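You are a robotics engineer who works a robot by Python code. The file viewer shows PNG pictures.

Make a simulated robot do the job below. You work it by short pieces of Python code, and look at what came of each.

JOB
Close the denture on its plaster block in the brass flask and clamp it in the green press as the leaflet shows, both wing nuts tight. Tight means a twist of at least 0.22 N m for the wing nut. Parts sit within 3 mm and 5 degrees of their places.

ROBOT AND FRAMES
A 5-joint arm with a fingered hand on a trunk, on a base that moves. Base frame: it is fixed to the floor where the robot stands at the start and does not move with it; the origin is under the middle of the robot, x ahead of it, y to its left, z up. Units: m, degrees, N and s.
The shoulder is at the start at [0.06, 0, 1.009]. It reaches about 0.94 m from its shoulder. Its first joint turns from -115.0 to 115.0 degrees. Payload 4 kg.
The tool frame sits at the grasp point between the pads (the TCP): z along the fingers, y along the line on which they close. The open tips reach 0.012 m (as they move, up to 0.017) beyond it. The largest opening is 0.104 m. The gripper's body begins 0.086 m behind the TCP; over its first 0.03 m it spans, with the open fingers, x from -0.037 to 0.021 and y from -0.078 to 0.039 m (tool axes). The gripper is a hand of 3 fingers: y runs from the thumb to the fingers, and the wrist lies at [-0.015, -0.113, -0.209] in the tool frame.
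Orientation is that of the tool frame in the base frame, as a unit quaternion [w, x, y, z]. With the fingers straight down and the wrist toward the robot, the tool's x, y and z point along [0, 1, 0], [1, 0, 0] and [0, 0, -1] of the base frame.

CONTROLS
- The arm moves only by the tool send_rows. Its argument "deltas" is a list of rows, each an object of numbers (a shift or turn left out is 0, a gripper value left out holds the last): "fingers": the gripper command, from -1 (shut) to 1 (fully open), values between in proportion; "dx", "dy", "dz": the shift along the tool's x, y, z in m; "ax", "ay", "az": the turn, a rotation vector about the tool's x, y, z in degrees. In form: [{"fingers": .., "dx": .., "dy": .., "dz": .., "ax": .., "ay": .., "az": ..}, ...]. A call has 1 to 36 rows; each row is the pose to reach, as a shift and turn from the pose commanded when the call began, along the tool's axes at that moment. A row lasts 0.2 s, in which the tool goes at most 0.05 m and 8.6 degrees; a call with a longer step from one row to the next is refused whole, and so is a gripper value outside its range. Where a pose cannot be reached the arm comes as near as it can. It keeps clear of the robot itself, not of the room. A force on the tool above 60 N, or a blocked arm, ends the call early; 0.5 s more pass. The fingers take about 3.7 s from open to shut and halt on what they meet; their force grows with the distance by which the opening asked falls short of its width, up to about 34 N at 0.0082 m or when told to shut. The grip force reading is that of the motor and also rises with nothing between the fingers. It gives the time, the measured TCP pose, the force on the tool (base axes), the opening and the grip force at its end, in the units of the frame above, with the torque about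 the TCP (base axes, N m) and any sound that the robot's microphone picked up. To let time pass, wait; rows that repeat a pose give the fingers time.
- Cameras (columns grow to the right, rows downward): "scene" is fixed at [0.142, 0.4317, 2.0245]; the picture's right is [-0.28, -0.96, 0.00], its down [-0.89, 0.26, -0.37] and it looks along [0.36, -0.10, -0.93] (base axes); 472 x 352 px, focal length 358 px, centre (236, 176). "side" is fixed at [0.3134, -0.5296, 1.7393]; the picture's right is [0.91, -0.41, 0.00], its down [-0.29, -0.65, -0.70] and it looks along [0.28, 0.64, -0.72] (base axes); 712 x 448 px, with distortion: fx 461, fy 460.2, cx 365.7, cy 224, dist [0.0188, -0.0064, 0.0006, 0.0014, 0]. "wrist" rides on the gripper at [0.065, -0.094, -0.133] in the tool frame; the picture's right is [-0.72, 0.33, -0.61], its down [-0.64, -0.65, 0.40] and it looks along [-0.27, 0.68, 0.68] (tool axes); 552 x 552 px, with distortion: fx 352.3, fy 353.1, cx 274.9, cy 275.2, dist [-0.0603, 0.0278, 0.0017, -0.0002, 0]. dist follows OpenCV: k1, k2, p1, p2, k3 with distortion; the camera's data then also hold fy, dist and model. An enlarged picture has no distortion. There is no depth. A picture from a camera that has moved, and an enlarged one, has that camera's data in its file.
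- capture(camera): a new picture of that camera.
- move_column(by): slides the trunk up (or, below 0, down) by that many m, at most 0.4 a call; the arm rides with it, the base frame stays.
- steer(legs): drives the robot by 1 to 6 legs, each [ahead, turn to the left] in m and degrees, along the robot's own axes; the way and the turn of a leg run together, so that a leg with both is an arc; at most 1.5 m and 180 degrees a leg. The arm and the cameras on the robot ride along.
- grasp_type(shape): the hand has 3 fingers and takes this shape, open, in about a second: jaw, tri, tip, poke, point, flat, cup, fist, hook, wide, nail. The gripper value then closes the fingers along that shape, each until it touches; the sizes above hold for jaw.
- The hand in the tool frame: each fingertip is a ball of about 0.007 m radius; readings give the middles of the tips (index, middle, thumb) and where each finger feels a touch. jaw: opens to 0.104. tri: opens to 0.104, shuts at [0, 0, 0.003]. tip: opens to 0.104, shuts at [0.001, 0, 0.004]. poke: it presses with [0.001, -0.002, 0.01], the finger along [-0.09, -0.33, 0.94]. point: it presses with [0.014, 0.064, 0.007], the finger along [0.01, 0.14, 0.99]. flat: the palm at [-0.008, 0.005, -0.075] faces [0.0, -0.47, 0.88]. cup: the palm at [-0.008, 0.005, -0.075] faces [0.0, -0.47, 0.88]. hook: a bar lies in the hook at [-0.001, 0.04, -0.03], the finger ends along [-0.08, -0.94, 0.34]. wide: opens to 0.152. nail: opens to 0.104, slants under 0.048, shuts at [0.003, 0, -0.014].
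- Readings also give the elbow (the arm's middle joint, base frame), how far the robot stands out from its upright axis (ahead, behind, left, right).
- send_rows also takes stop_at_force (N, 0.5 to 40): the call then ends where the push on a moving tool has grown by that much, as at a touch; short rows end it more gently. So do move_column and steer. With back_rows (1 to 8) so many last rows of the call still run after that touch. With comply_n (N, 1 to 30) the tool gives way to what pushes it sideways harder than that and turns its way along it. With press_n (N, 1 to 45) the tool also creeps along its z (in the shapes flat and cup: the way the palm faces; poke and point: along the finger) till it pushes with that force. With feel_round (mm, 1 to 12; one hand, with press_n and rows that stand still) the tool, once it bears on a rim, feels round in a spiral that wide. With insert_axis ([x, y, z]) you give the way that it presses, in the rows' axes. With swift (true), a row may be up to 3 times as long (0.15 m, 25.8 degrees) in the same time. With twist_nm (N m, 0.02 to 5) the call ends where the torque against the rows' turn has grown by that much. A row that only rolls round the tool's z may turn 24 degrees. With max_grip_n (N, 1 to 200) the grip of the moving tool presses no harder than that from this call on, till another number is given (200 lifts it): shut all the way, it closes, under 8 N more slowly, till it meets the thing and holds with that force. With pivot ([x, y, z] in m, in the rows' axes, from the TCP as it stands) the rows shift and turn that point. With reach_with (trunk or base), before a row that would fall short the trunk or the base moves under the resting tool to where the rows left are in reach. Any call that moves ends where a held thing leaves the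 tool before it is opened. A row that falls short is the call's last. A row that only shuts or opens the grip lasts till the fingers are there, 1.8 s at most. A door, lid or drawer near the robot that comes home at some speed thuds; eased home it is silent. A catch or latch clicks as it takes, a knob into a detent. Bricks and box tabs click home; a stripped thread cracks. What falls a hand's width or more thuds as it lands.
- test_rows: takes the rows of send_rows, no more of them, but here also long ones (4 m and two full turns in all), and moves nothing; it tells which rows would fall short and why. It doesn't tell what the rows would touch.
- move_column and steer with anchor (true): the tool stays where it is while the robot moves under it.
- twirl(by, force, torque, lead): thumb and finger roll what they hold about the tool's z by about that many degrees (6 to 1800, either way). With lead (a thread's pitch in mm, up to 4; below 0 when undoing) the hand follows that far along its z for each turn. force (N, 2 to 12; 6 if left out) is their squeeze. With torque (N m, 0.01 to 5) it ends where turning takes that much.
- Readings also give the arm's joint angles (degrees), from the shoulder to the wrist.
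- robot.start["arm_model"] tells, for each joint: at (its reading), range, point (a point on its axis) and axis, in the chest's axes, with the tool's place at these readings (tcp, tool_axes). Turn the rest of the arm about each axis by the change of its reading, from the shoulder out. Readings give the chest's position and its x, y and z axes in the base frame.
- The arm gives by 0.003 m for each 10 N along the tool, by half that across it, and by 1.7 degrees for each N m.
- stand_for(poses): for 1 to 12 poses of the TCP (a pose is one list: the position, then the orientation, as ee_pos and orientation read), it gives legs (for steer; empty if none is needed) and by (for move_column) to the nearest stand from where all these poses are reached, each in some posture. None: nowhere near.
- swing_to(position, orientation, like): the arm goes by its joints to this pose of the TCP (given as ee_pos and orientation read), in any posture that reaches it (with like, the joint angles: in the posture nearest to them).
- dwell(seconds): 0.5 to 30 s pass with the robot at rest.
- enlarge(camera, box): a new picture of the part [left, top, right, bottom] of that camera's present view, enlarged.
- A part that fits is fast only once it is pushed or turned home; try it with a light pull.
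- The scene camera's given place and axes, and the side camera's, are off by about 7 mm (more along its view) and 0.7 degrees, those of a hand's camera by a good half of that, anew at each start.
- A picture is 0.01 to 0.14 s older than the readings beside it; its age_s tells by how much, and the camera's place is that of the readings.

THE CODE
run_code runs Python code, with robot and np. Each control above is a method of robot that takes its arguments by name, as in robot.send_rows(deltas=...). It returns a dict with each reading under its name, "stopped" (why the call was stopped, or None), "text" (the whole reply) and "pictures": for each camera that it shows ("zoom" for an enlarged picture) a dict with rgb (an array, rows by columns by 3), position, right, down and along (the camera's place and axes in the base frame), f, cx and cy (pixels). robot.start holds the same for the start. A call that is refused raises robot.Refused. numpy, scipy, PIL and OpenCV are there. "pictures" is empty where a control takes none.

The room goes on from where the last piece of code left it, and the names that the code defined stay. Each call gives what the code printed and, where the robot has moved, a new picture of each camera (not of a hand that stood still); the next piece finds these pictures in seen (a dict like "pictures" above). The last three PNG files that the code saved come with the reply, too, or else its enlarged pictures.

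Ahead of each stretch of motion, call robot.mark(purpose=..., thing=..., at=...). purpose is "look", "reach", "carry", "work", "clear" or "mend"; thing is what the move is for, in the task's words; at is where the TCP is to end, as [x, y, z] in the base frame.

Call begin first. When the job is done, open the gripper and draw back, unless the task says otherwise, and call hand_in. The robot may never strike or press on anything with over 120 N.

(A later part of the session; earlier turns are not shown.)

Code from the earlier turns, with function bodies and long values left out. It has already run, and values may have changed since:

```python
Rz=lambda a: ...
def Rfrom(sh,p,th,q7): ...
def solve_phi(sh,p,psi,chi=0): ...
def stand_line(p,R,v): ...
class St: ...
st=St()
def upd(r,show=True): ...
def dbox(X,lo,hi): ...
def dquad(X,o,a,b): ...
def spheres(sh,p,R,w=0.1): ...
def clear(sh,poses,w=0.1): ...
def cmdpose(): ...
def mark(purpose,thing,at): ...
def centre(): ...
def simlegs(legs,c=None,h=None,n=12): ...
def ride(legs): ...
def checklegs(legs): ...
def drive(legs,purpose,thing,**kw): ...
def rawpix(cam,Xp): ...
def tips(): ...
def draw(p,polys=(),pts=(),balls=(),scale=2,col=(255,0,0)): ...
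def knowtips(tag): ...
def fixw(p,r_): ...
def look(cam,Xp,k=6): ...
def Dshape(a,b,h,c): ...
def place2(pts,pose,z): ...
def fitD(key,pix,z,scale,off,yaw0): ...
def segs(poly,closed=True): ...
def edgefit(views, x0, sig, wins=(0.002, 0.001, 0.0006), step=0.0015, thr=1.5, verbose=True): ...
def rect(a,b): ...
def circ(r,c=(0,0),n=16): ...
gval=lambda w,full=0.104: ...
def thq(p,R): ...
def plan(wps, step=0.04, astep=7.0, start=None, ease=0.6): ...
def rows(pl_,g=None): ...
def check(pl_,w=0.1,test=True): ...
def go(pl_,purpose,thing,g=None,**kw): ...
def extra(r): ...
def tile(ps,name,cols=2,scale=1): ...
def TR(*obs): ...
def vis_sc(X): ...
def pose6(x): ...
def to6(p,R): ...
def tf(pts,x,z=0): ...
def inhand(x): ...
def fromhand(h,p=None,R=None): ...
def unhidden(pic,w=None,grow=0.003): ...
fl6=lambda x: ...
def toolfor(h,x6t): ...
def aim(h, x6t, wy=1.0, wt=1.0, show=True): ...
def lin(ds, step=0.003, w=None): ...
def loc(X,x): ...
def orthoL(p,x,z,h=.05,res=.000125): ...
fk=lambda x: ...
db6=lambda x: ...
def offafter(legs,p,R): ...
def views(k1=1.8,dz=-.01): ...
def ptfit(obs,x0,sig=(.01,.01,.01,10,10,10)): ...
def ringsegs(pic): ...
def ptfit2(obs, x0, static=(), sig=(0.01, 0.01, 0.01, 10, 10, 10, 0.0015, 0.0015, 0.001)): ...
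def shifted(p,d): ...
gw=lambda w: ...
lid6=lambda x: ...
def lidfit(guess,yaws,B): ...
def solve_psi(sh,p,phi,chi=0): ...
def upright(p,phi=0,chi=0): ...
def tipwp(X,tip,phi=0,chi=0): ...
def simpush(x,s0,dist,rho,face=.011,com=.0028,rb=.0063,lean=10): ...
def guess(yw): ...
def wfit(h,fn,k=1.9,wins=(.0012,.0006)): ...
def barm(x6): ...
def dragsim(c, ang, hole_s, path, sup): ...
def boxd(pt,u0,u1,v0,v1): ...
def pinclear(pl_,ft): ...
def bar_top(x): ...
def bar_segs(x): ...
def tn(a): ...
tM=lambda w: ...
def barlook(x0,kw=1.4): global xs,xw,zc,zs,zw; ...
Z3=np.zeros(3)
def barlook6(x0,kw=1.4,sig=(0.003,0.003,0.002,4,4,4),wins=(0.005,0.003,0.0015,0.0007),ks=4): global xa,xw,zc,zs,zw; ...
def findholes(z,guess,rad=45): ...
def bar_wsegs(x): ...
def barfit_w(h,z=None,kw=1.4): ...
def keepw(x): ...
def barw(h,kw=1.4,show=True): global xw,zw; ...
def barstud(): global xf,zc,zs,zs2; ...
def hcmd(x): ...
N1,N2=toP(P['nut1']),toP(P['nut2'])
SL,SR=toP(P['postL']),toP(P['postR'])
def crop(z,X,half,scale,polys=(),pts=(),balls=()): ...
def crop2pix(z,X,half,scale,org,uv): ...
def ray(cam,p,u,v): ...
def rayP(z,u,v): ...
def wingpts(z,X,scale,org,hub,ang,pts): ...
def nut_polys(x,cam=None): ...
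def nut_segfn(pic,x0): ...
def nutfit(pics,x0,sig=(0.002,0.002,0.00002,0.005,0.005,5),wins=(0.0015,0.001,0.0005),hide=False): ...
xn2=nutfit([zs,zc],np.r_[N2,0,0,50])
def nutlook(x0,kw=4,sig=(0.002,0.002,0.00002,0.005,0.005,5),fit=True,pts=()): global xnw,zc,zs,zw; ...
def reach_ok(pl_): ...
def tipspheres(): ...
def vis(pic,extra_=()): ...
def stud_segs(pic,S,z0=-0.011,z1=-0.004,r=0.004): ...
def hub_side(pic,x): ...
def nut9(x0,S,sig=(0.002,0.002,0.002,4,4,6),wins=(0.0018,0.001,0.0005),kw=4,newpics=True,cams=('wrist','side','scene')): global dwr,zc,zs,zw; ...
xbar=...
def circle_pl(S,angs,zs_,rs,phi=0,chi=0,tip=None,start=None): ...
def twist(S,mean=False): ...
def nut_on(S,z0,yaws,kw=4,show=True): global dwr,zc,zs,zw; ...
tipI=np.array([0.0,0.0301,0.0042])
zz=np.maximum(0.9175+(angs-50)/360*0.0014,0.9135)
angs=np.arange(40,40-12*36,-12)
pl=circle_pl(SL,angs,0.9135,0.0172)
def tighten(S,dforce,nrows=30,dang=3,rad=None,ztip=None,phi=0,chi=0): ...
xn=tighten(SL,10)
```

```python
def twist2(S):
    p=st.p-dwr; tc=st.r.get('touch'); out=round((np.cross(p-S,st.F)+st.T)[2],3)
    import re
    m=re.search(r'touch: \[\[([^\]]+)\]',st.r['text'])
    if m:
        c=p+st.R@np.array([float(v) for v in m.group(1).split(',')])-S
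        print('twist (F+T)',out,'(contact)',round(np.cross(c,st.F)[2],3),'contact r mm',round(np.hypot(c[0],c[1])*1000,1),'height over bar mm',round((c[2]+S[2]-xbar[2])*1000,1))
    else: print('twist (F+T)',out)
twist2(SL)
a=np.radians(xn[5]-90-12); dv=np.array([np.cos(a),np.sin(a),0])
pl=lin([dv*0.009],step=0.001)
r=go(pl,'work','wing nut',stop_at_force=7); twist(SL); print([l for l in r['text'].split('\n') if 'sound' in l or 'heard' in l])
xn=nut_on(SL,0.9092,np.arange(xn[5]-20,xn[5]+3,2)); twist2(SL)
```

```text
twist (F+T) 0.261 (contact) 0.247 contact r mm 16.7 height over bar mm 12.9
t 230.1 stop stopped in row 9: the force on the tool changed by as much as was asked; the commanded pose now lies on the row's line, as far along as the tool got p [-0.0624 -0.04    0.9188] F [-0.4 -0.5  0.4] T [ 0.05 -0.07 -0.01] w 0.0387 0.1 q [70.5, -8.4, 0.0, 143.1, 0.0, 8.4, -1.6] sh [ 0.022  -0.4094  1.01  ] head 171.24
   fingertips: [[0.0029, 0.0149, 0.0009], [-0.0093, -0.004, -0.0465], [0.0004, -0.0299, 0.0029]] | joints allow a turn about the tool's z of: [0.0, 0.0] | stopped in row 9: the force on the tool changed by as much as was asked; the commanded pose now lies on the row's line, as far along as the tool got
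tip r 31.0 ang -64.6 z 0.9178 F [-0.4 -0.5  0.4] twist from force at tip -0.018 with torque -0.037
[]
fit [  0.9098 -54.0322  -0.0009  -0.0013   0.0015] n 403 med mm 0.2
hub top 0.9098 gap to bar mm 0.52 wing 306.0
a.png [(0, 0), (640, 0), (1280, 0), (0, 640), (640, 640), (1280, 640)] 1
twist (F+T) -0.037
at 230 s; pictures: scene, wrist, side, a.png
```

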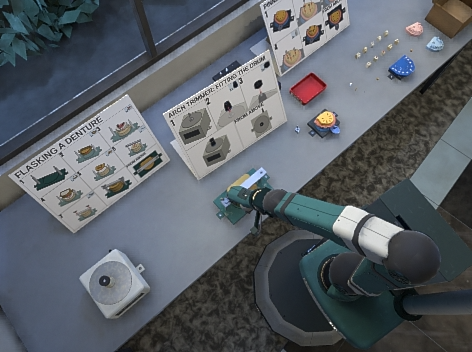

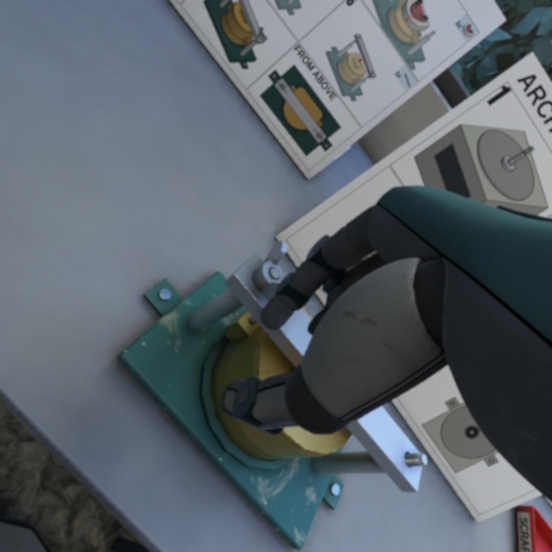

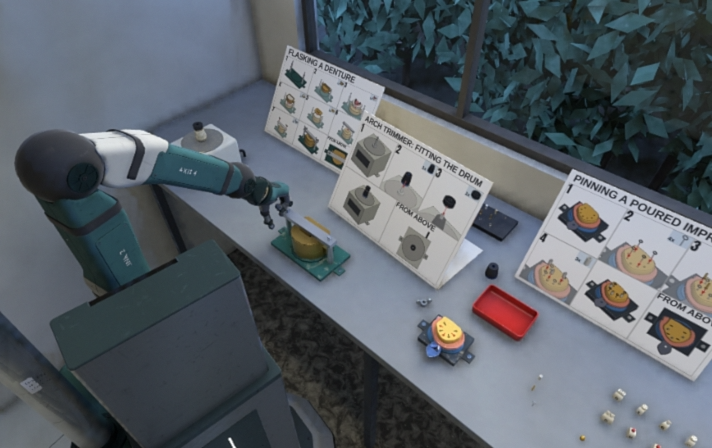

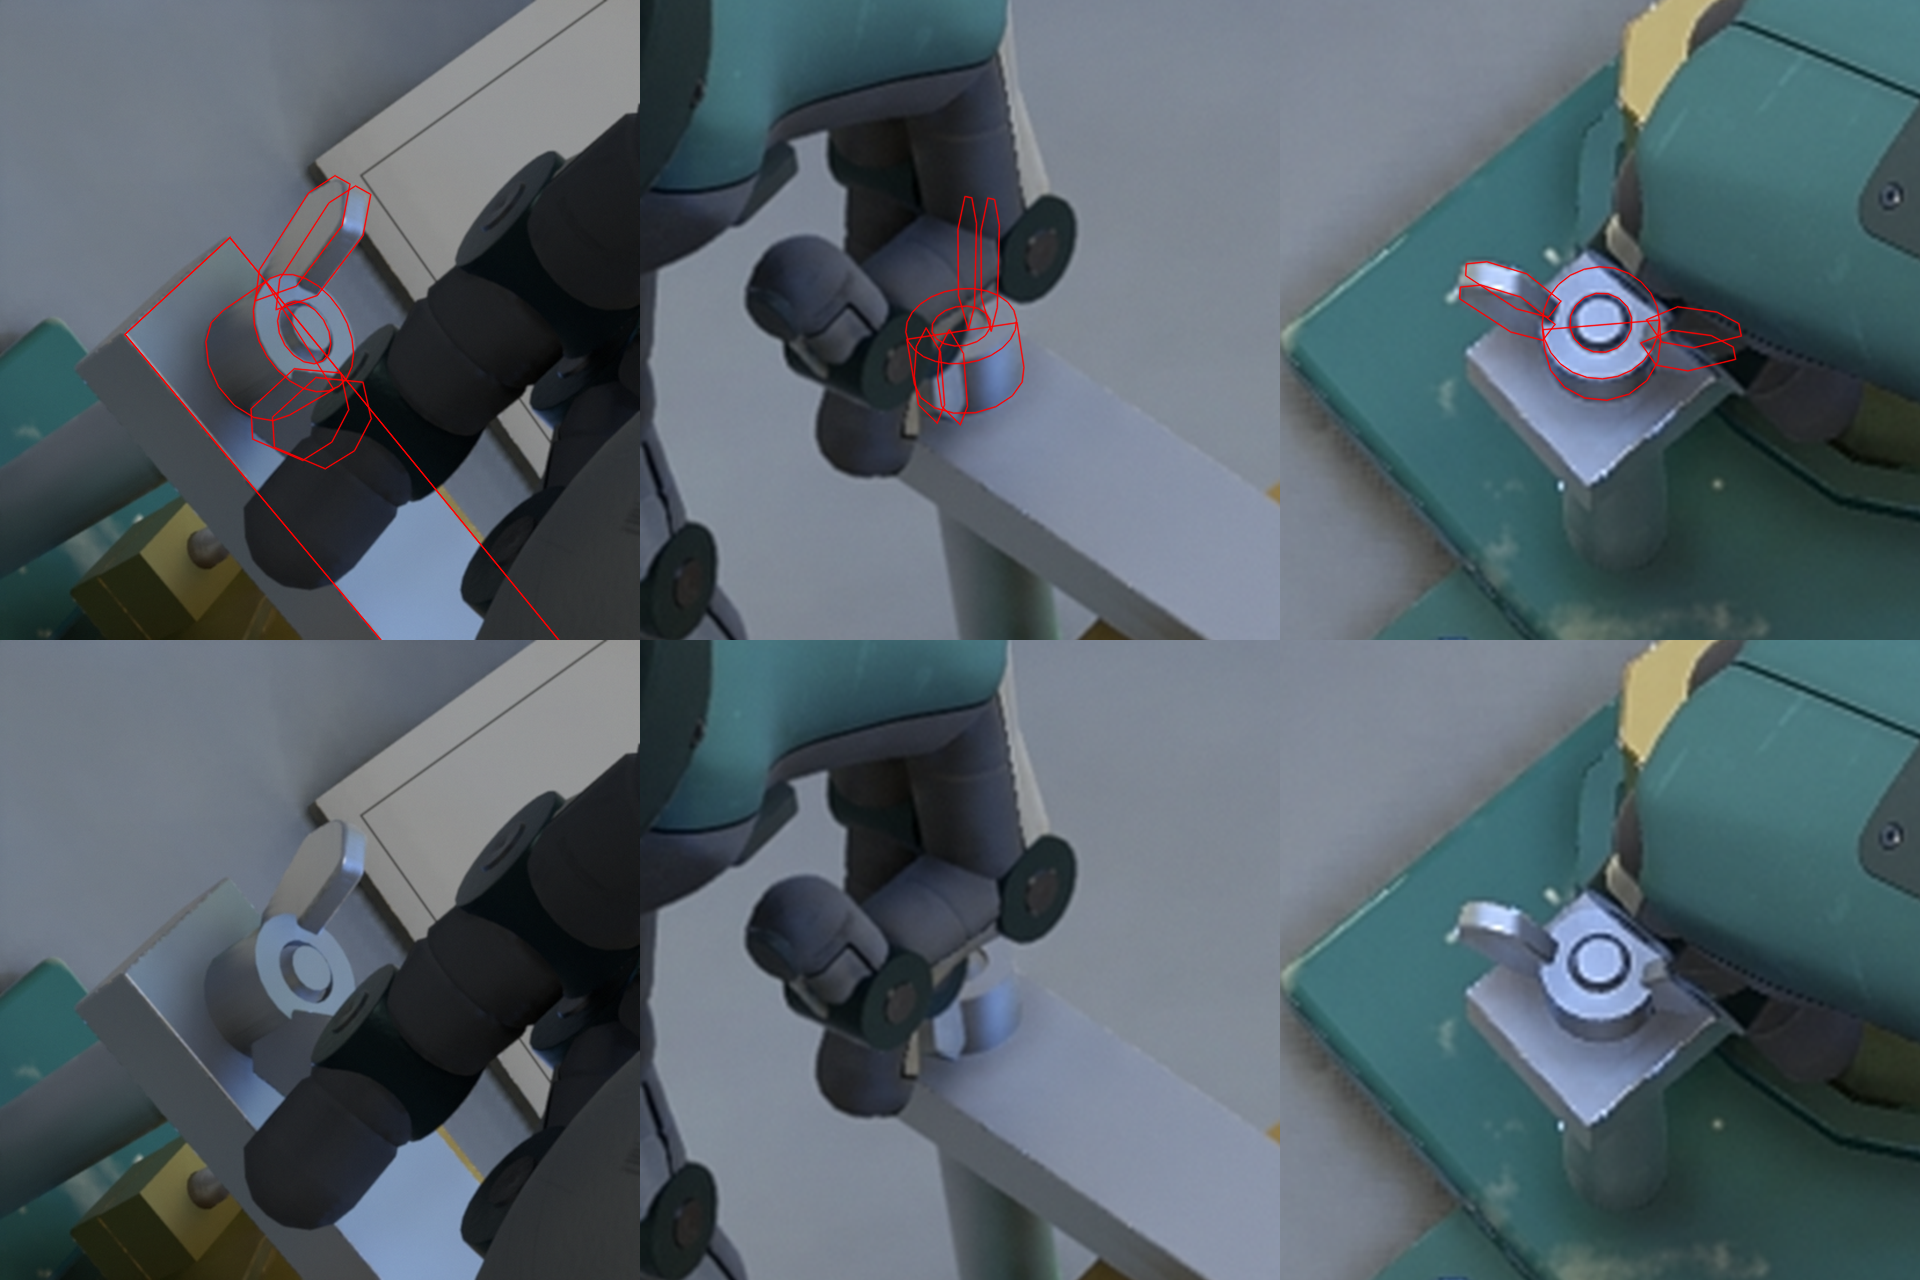

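```python
xnL=xn.copy()
pc,Rc=cmdpose()
pl=plan([tipwp(pc+[0.003,-0.005,0.016],Z3,0,0),tipwp(pc+[0.03,0.005,0.036],Z3,1,0)],step=0.018)
r=go(pl,'clear','wing nut')
print(tips())
xn=nut_on(SL,0.9092,np.arange(xnL[5]-10,xnL[5]+10,2))
r=drive([[-0.085,0]],'reach','wing nut')
zs=look('side',N2,6); zc=look('scene',N2,6); xn2=nutfit([zs,zc],xn2)
tipc=np.array([0.0002,0.0,0.0035]); X=np.array([xn2[0],xn2[1],0.8005+0.015])
ph=solve_phi(st.sh,X+[0,0,0.004],xn2[5],-1.2); print(ph)
pl=plan([tipwp(np.array([0.2,0.02,0.94]),tipc,ph*0.5,-1),tipwp(X+[-0.01,-0.003,0.05],tipc,ph,-1.2),tipwp(X+[0,0,0.006],tipc,ph,-1.2)],step=0.034); check(pl,0.052)
```

```text
t 231.4 stop None p [-0.0317 -0.0364  0.9541] F [-0.2  0.6 -0.1] T [-0.04  0.01  0.02] w 0.0424 0.2 q [75.3, -13.1, 0.0, 140.5, 0.0, 15.4, 2.0] sh [ 0.0234 -0.4114  1.0092] head 171.17
   fingertips: [[-0.0003, 0.0296, 0.0039], [-0.0093, -0.004, -0.0465], [0.0004, -0.0299, 0.0029]] | joints allow a turn about the tool's z of: [0.0, 0.0]
[[-0.0338 -0.0069  0.9503]
 [-0.0211 -0.0398  1.0004]
 [-0.0298 -0.0663  0.9511]]
fit [  0.9094 -55.3708   0.0014  -0.0029   0.0013] n 618 med mm 0.16
hub top 0.9094 gap to bar mm 0.13 wing 304.6
a.png [(0, 0), (640, 0), (1280, 0), (0, 640), (640, 640), (1280, 640)] 1
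end sh [ 0.1074 -0.4245  1.0092] head 171.2 tcp [ 0.0523 -0.0495  0.9541] arm {'postL': (0.044, 'fing'), 'postR': (0.031, 'fing')} max v -0.421 leg 0.378 wall 0.933
t 232.7 stop None p [ 0.0533 -0.0482  0.9545] F [-0.6  0.3 -0.3] T [ 0.   -0.02  0.  ] w 0.0424 0.0 q [75.4, -13.1, 0.0, 140.6, 0.0, 15.4, 1.8] sh [ 0.108  -0.4225  1.0103] head 171.27
time: 232.7
fit [ 0.3296  0.0642  0.8111  0.0003  0.     49.4337] n 309 med mm 0.26
10.656497514351894
12 rows ok True qmin [ 78. -12. 121.  -6.   3.] qmax [108.  26. 140.  15.  17.] {'postR': (0.03, 'fing'), 'L2': (0.021, 'fing'), 'imp': (0.016, 'fing')}
every row is in reach
at 233 s; pictures: scene, wrist, side, a.png
```

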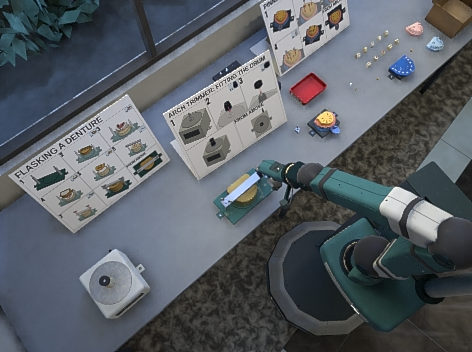

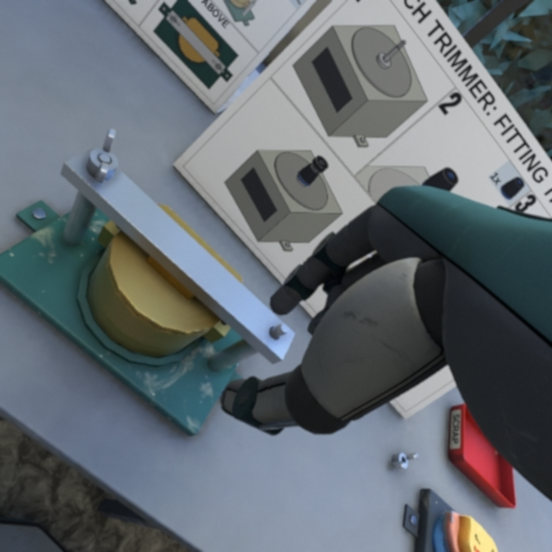

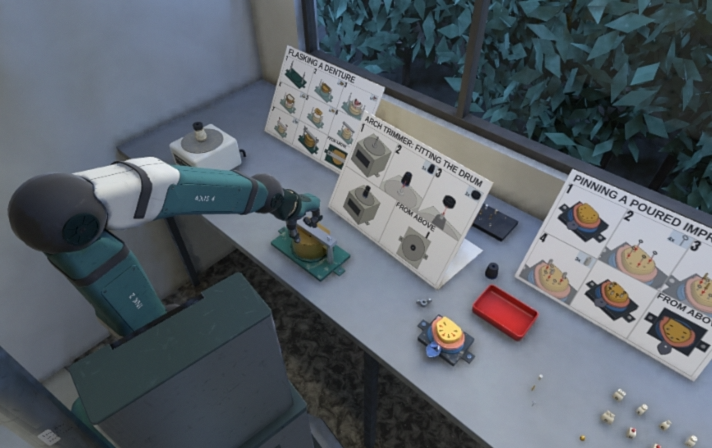

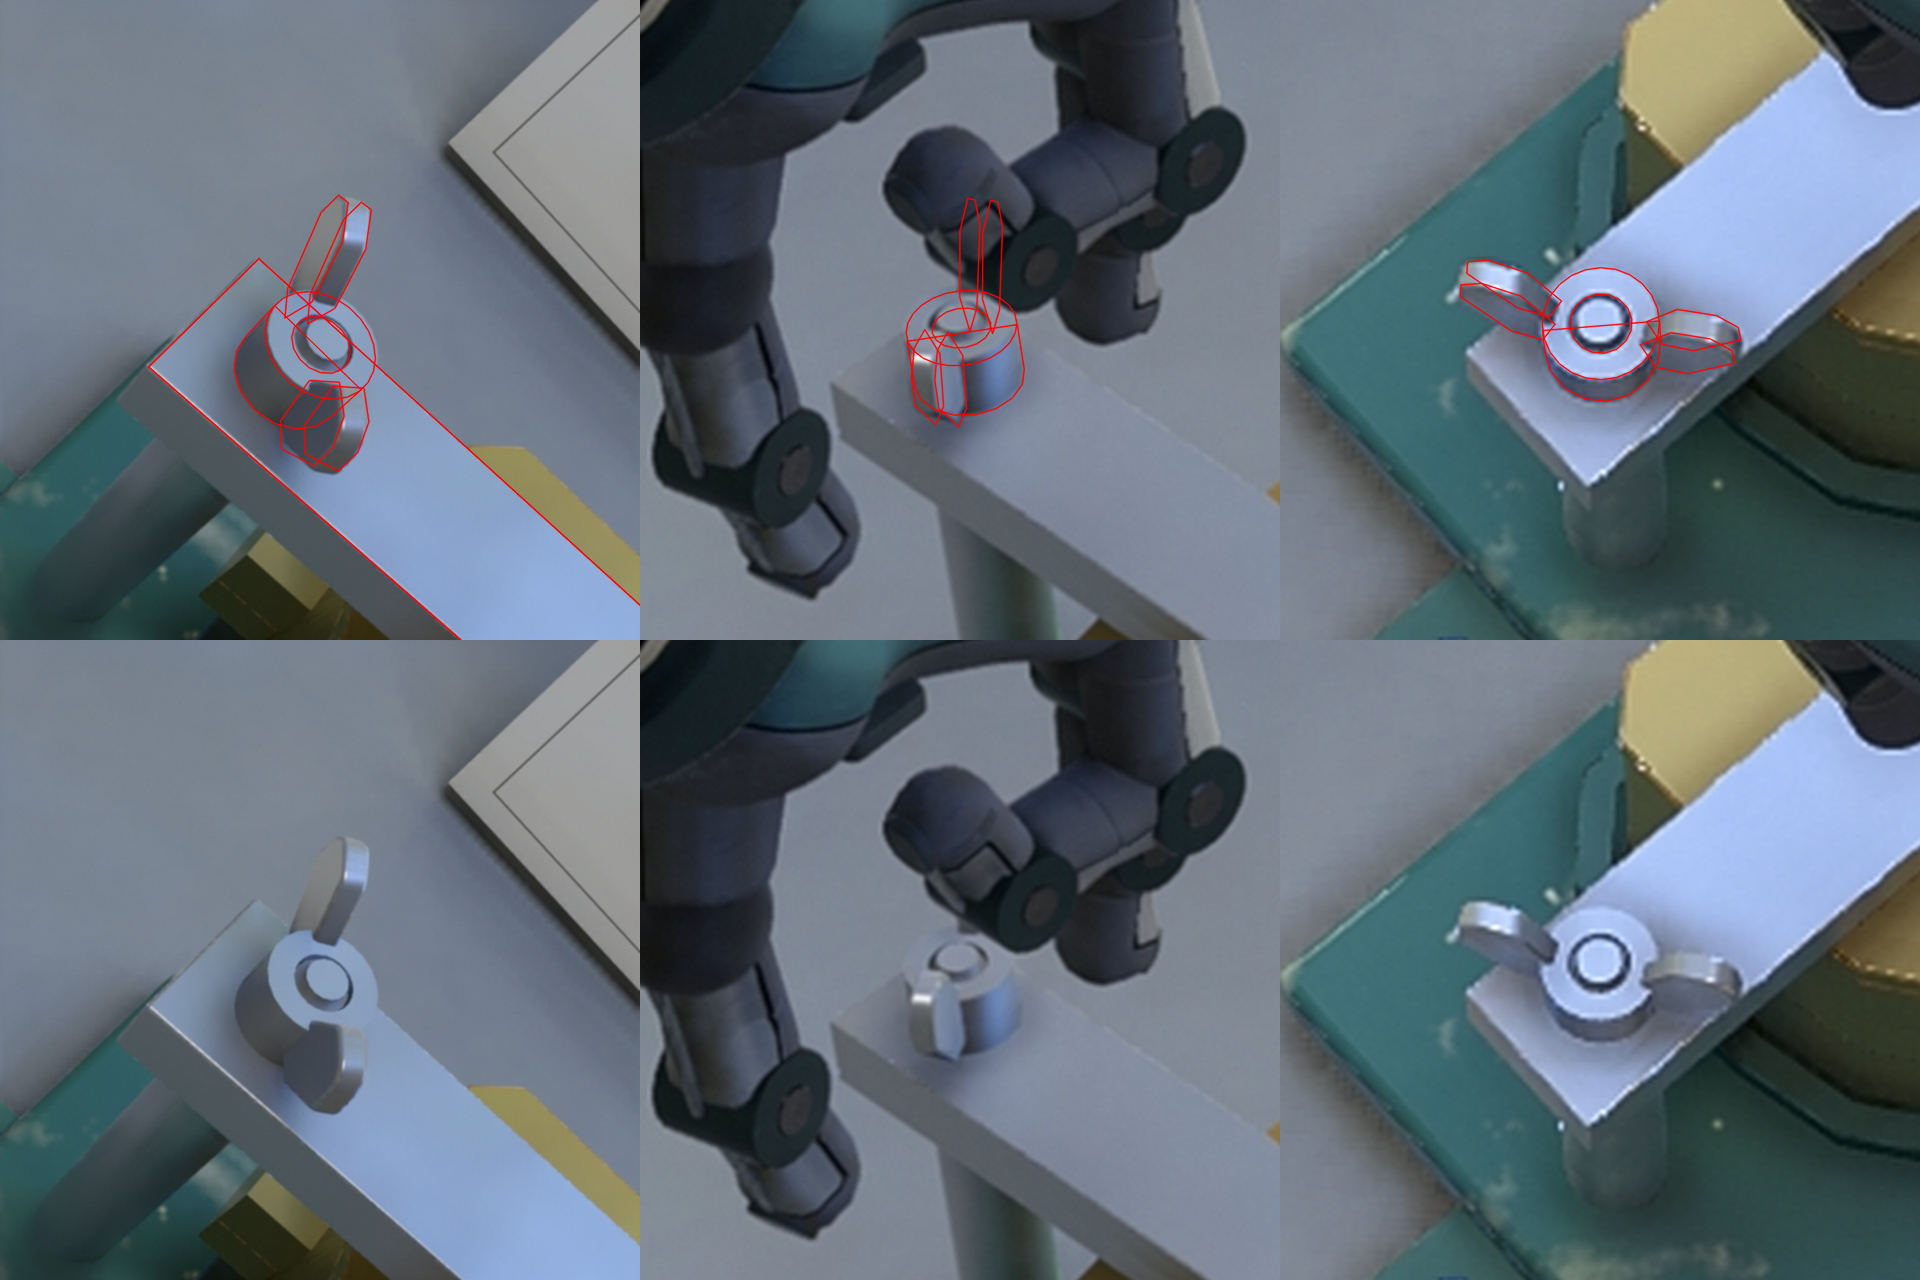

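```python
pl=plan([tipwp(np.array([0.2,0.02,0.94]),tipc,ph*0.5,-1),tipwp(X+[-0.012,-0.003,0.05],tipc,ph,-1.2),tipwp(X+[-0.0005,-0.001,0.003],tipc,ph,-1.2)],step=0.032)
if check(pl,0.052):
    r=go(pl,'reach','wing nut',g=gval(0.048))
    nutlook(xn2)
```

```text
13 rows ok True qmin [ 78. -12. 121.  -7.   3.] qmax [108.  26. 140.  15.  17.] {'postR': (0.03, 'fing'), 'imp': (0.015, 'fing'), 'L2': (0.02, 'fing')}
every row is in reach
t 235.7 stop None p [0.327  0.0639 0.8226] F [-0.3 -0.1  0. ] T [0.   0.   0.03] w 0.0461 0.0 q [108.4, 25.7, 0.0, 121.0, 0.0, -6.0, 16.9] sh [ 0.1057 -0.4219  1.0095] head 171.25
   fingertips: [[-0.0007, 0.031, 0.0043], [-0.0093, -0.004, -0.0465], [0.0004, -0.0322, 0.0028]] | joints allow a turn about the tool's z of: [0.0, 0.0]
fit [ 0.3293  0.0639  0.8111  0.0003 -0.0001 49.9312] n 158 med mm 0.14
nut in tool mm [-3.8  1.3 11. ] tips [-0.0007, 0.031, 0.0043] [0.0004, -0.0322, 0.0028] cmd [0.3296 0.0628 0.822 ]
a.png [(0, 0), (640, 0), (1280, 0), (0, 640), (640, 640), (1280, 640)] 1
at 236 s; pictures: scene, wrist, side, a.png
```

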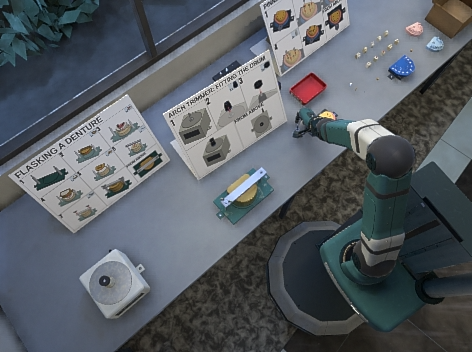

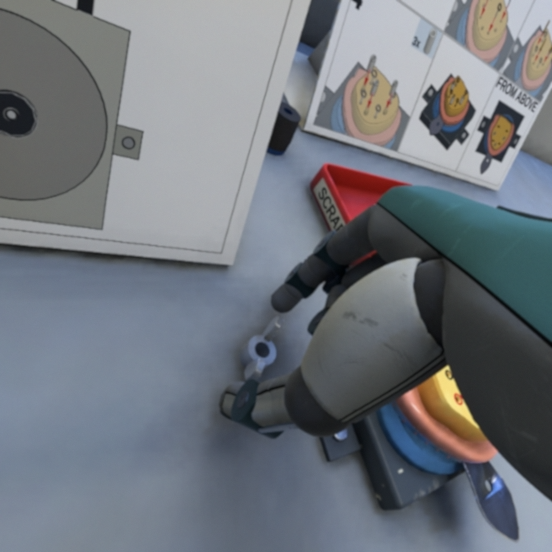

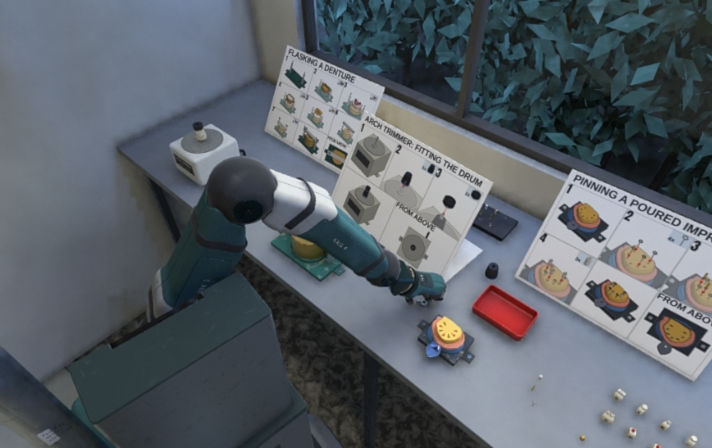

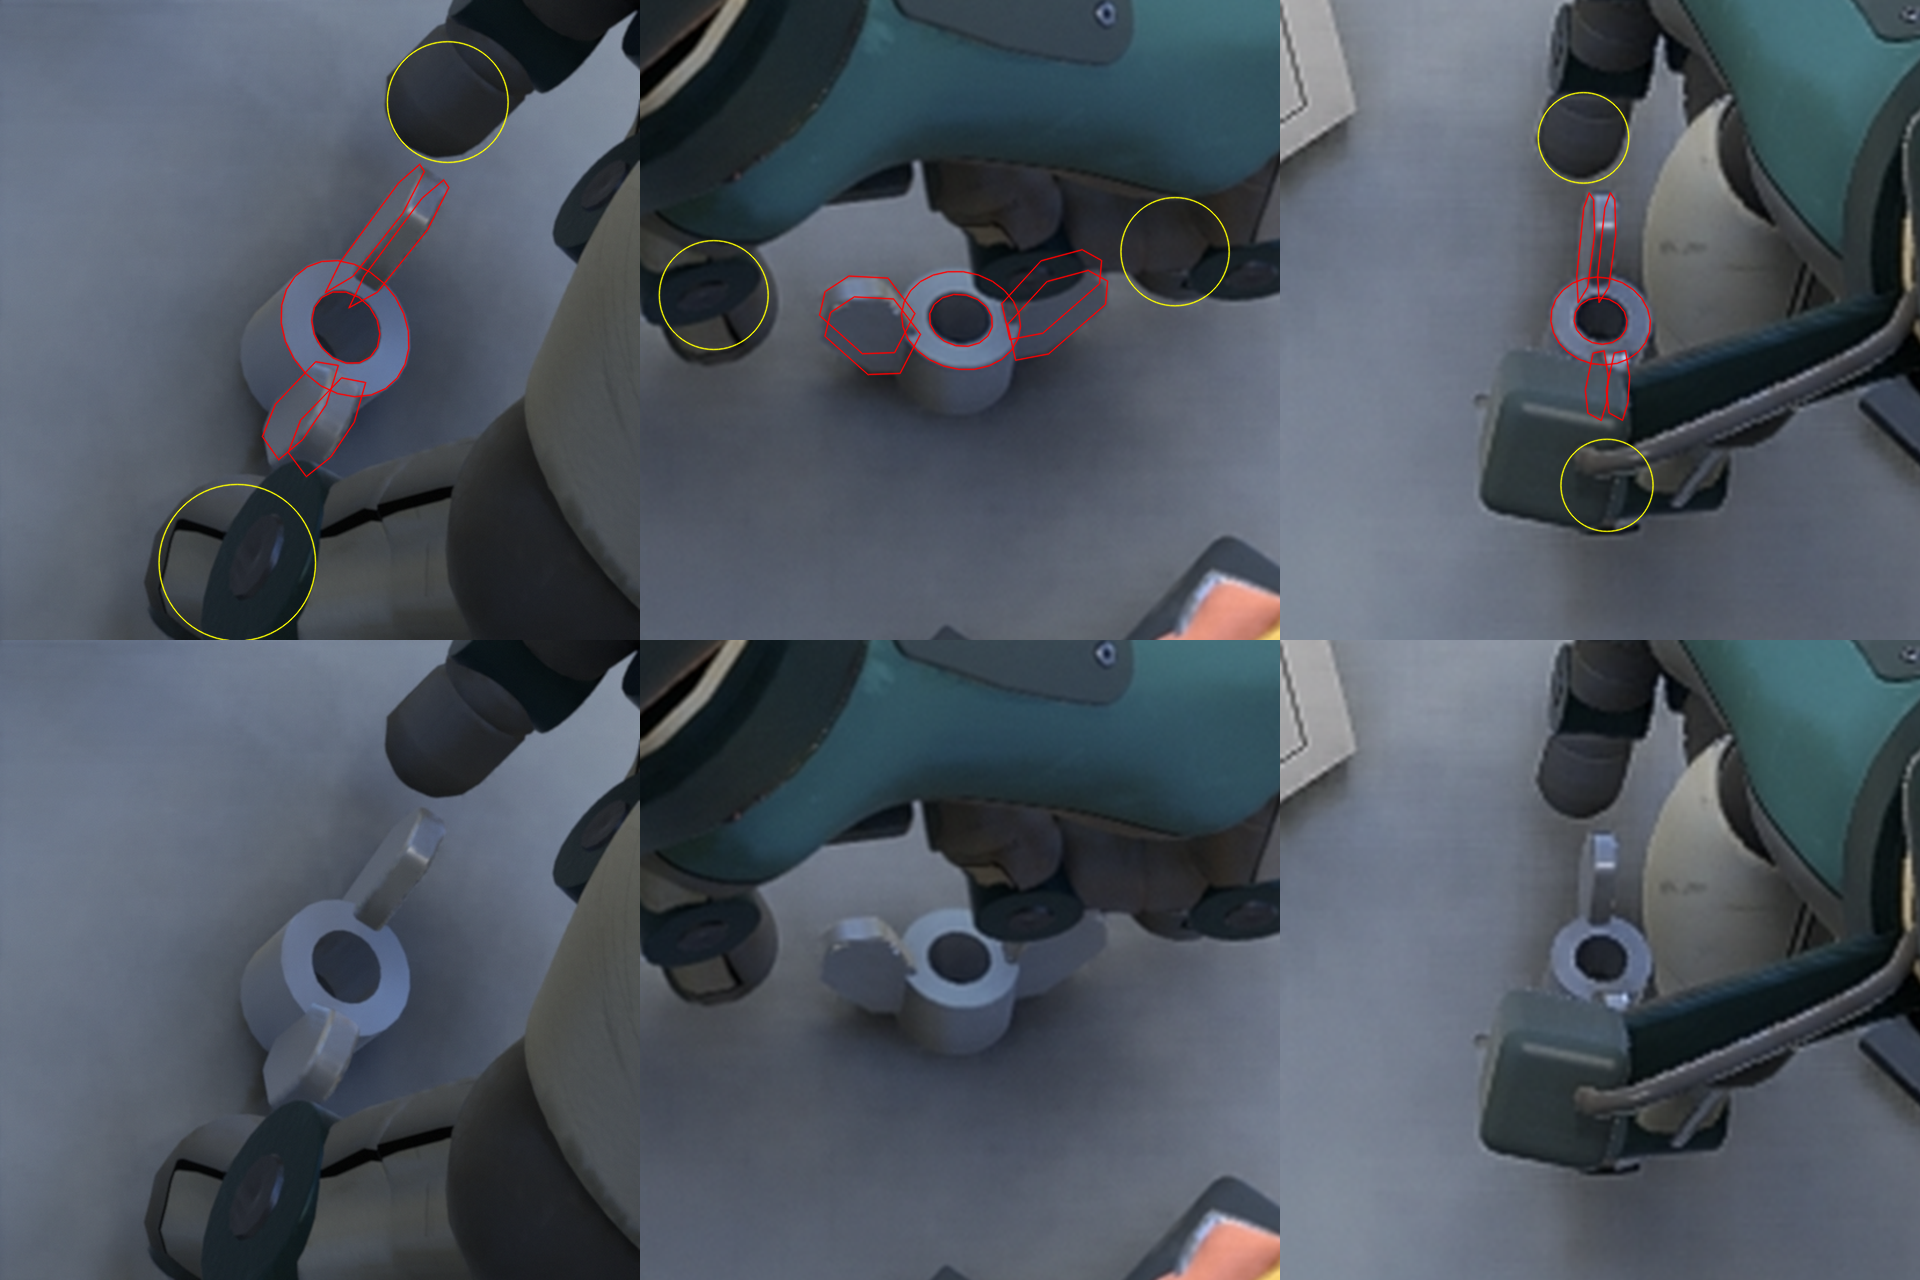

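```python
tipc=np.array([0.0001,-0.0007,0.0035])
dlt=xnw[:3]+[0,0,0.0044]-(st.p+st.R@tipc); print(dlt)
r=go(lin([dlt],step=0.003),'reach','wing nut',g=gval(0.044))
nutlook(xn2)
p_,R_=pose6(xnw); e=(st.p+st.R@tipc-p_)@R_; print('pinch centre in nut frame mm',(e*1000).round(1),((tips()[[0,2]]-p_)@R_*1000).round(1))
```

```text
[ 0.0032 -0.     -0.0037]
t 236.3 stop None p [0.3319 0.0631 0.8183] F [ 0.1  0.  -0.8] T [ 0.01 -0.    0.  ] w 0.0426 0.1 q [108.8, 26.4, 0.0, 120.8, 0.0, -6.4, 16.7] sh [ 0.1068 -0.4217  1.0097] head 171.25
   fingertips: [[-0.0002, 0.0291, 0.0034], [-0.0093, -0.004, -0.0465], [0.0005, -0.0301, 0.0026]] | joints allow a turn about the tool's z of: [0.0, 0.0]
fit [ 0.3303  0.0636  0.8111  0.0003 -0.     50.0169] n 156 med mm 0.12
nut in tool mm [ 0.2 -0.8  7.3] tips [-0.0002, 0.0291, 0.0034] [0.0005, -0.0301, 0.0026] cmd [0.3329 0.0627 0.818 ]
a.png [(0, 0), (640, 0), (1280, 0), (0, 640), (640, 640), (1280, 640)] 1
pinch centre in nut frame mm [ 0.1 -0.8  3.8] [[ 29.8  -1.5   4.3]
 [-29.4  -0.2   4.2]]
at 236 s; pictures: scene, wrist, side, a.png
```

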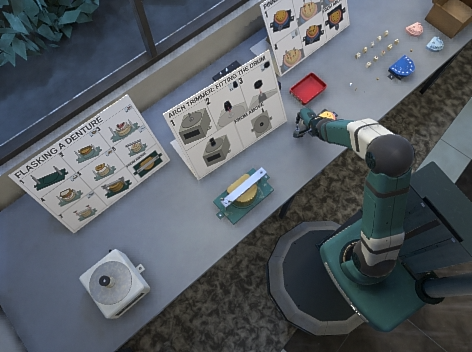

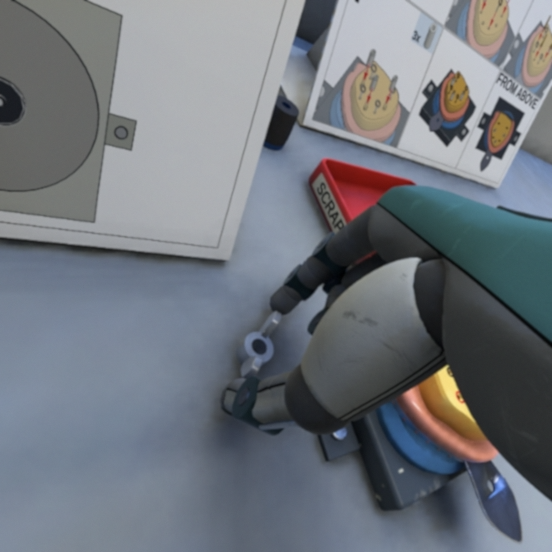

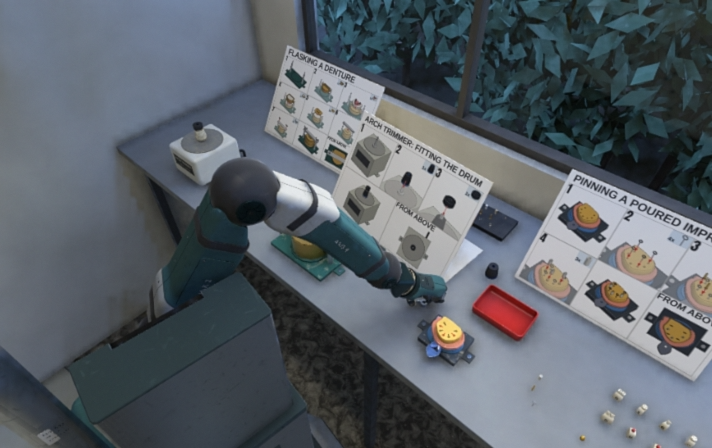

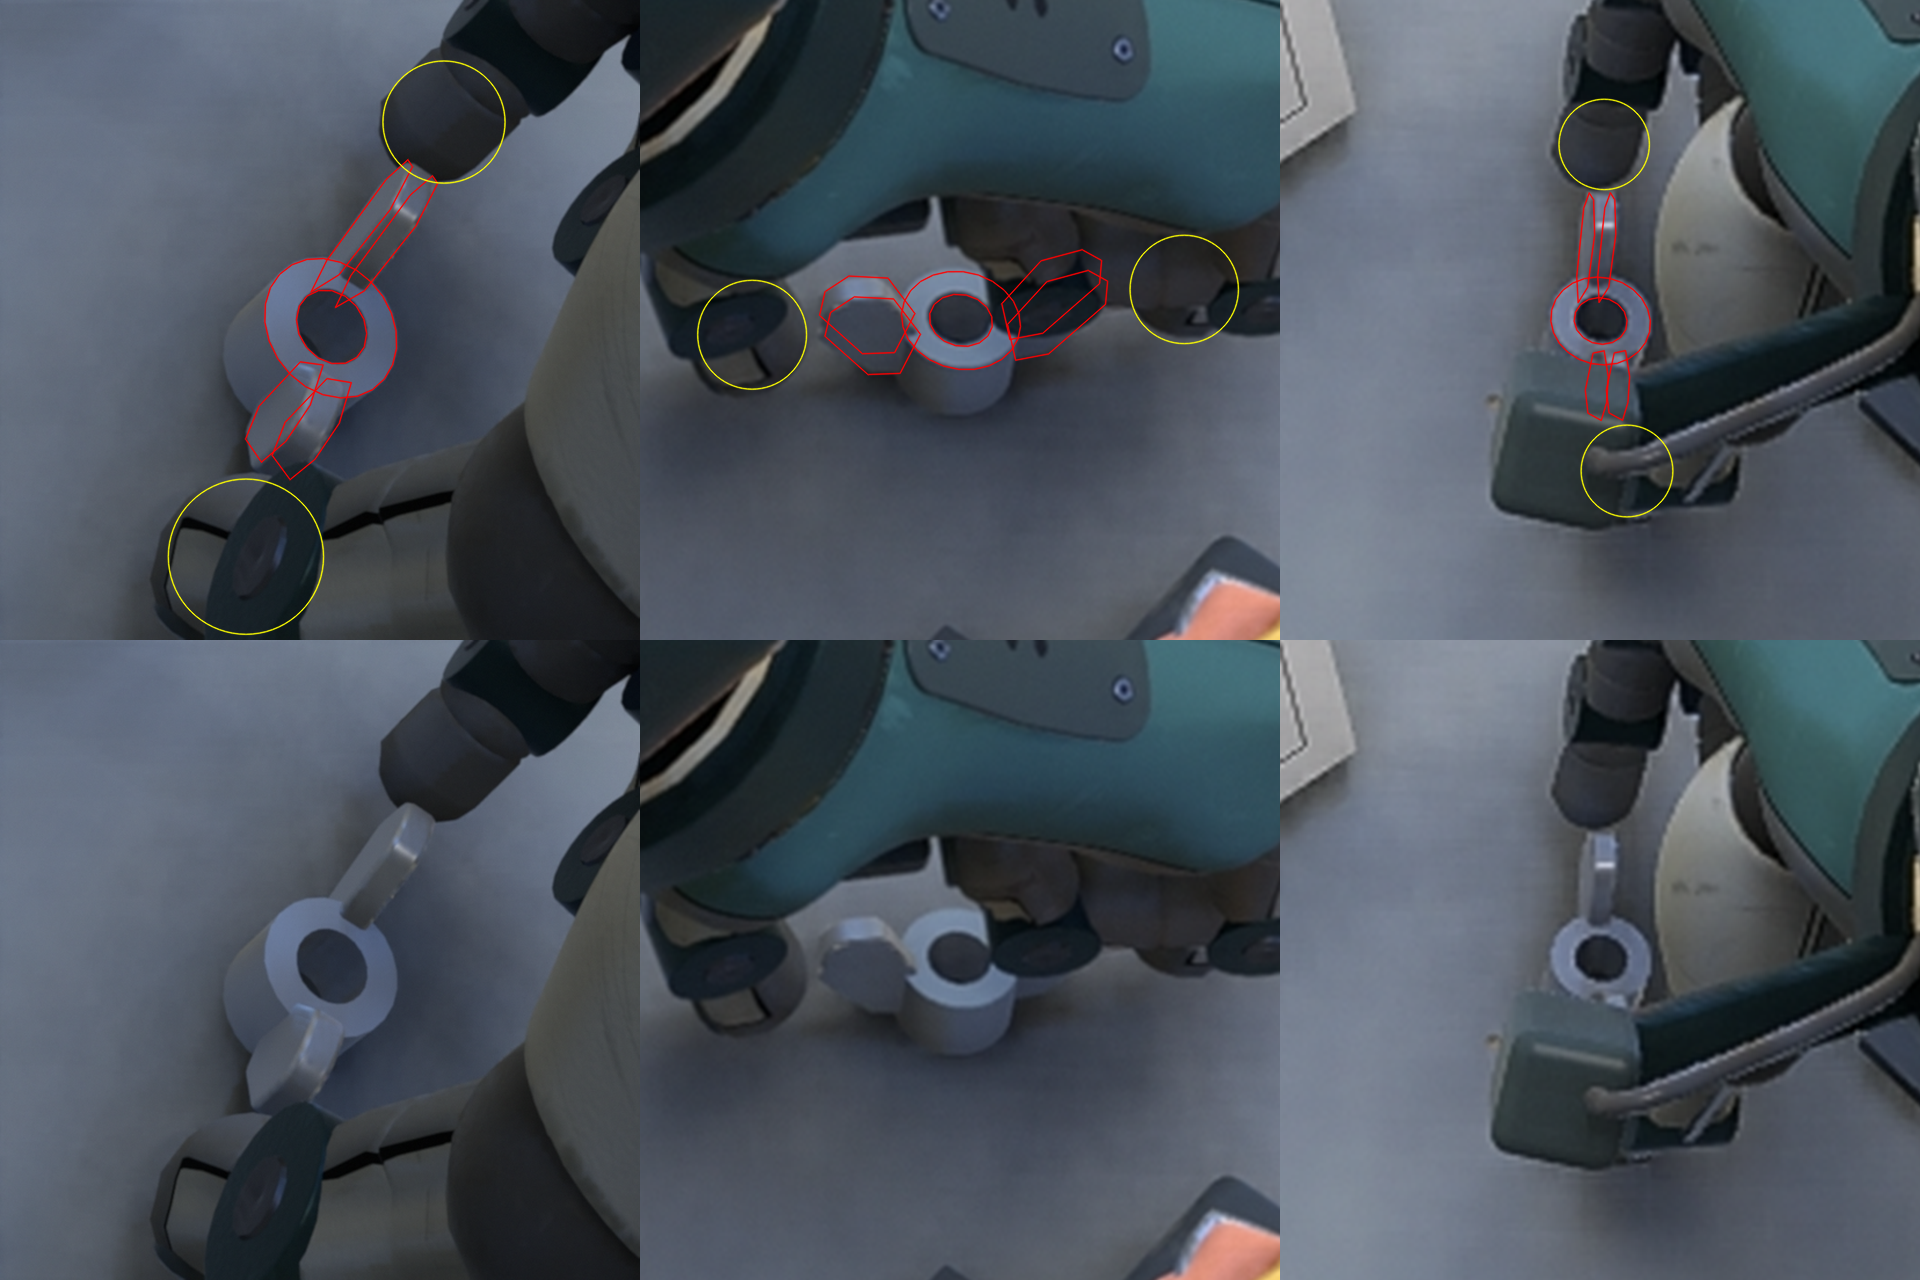

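```python
mark('reach','wing nut',st.p)
r=upd(robot.send_rows(deltas=[{'fingers':-1}]*2,max_grip_n=6)); extra(r)
nutlook(xn2,sig=(0.002,0.002,0.0005,2,2,5))
p_,R_=pose6(xnw); print(((tips()[[0,2]]-p_)@R_*1000).round(1))
```

```text
t 237.6 stop None p [0.332  0.0631 0.8184] F [-0.7  0.6  0.1] T [0.02 0.   0.01] w 0.0346 5.3 q [108.8, 26.4, 0.0, 120.8, 0.0, -6.4, 16.6] sh [ 0.1069 -0.4217  1.0098] head 171.25
   mean force: [-0.04, 0.17, -0.01] | fingertips: [[0.0004, 0.0243, 0.0039], [-0.0081, -0.0042, -0.0529], [-0.0001, -0.0259, 0.0028]] | touch: [[0.0001, 0.0186, 0.0047], -, [0.0001, -0.0207, 0.004]] | joints allow a turn about the tool's z of: [0.0, 0.0]
fit [ 0.3305  0.0633  0.8111  0.2448 -1.5125 50.5551] n 143 med mm 0.13
nut in tool mm [-0.  -1.   7.4] tips [0.0004, 0.0243, 0.0039] [-0.0001, -0.0259, 0.0028] cmd [0.3333 0.0625 0.8179]
a.png [(0, 0), (640, 0), (1280, 0), (0, 640), (640, 640), (1280, 640)] 1
[[ 25.2  -0.9   3.5]
 [-25.   -0.3   4.5]]
at 238 s; pictures: scene, wrist, side, a.png
```

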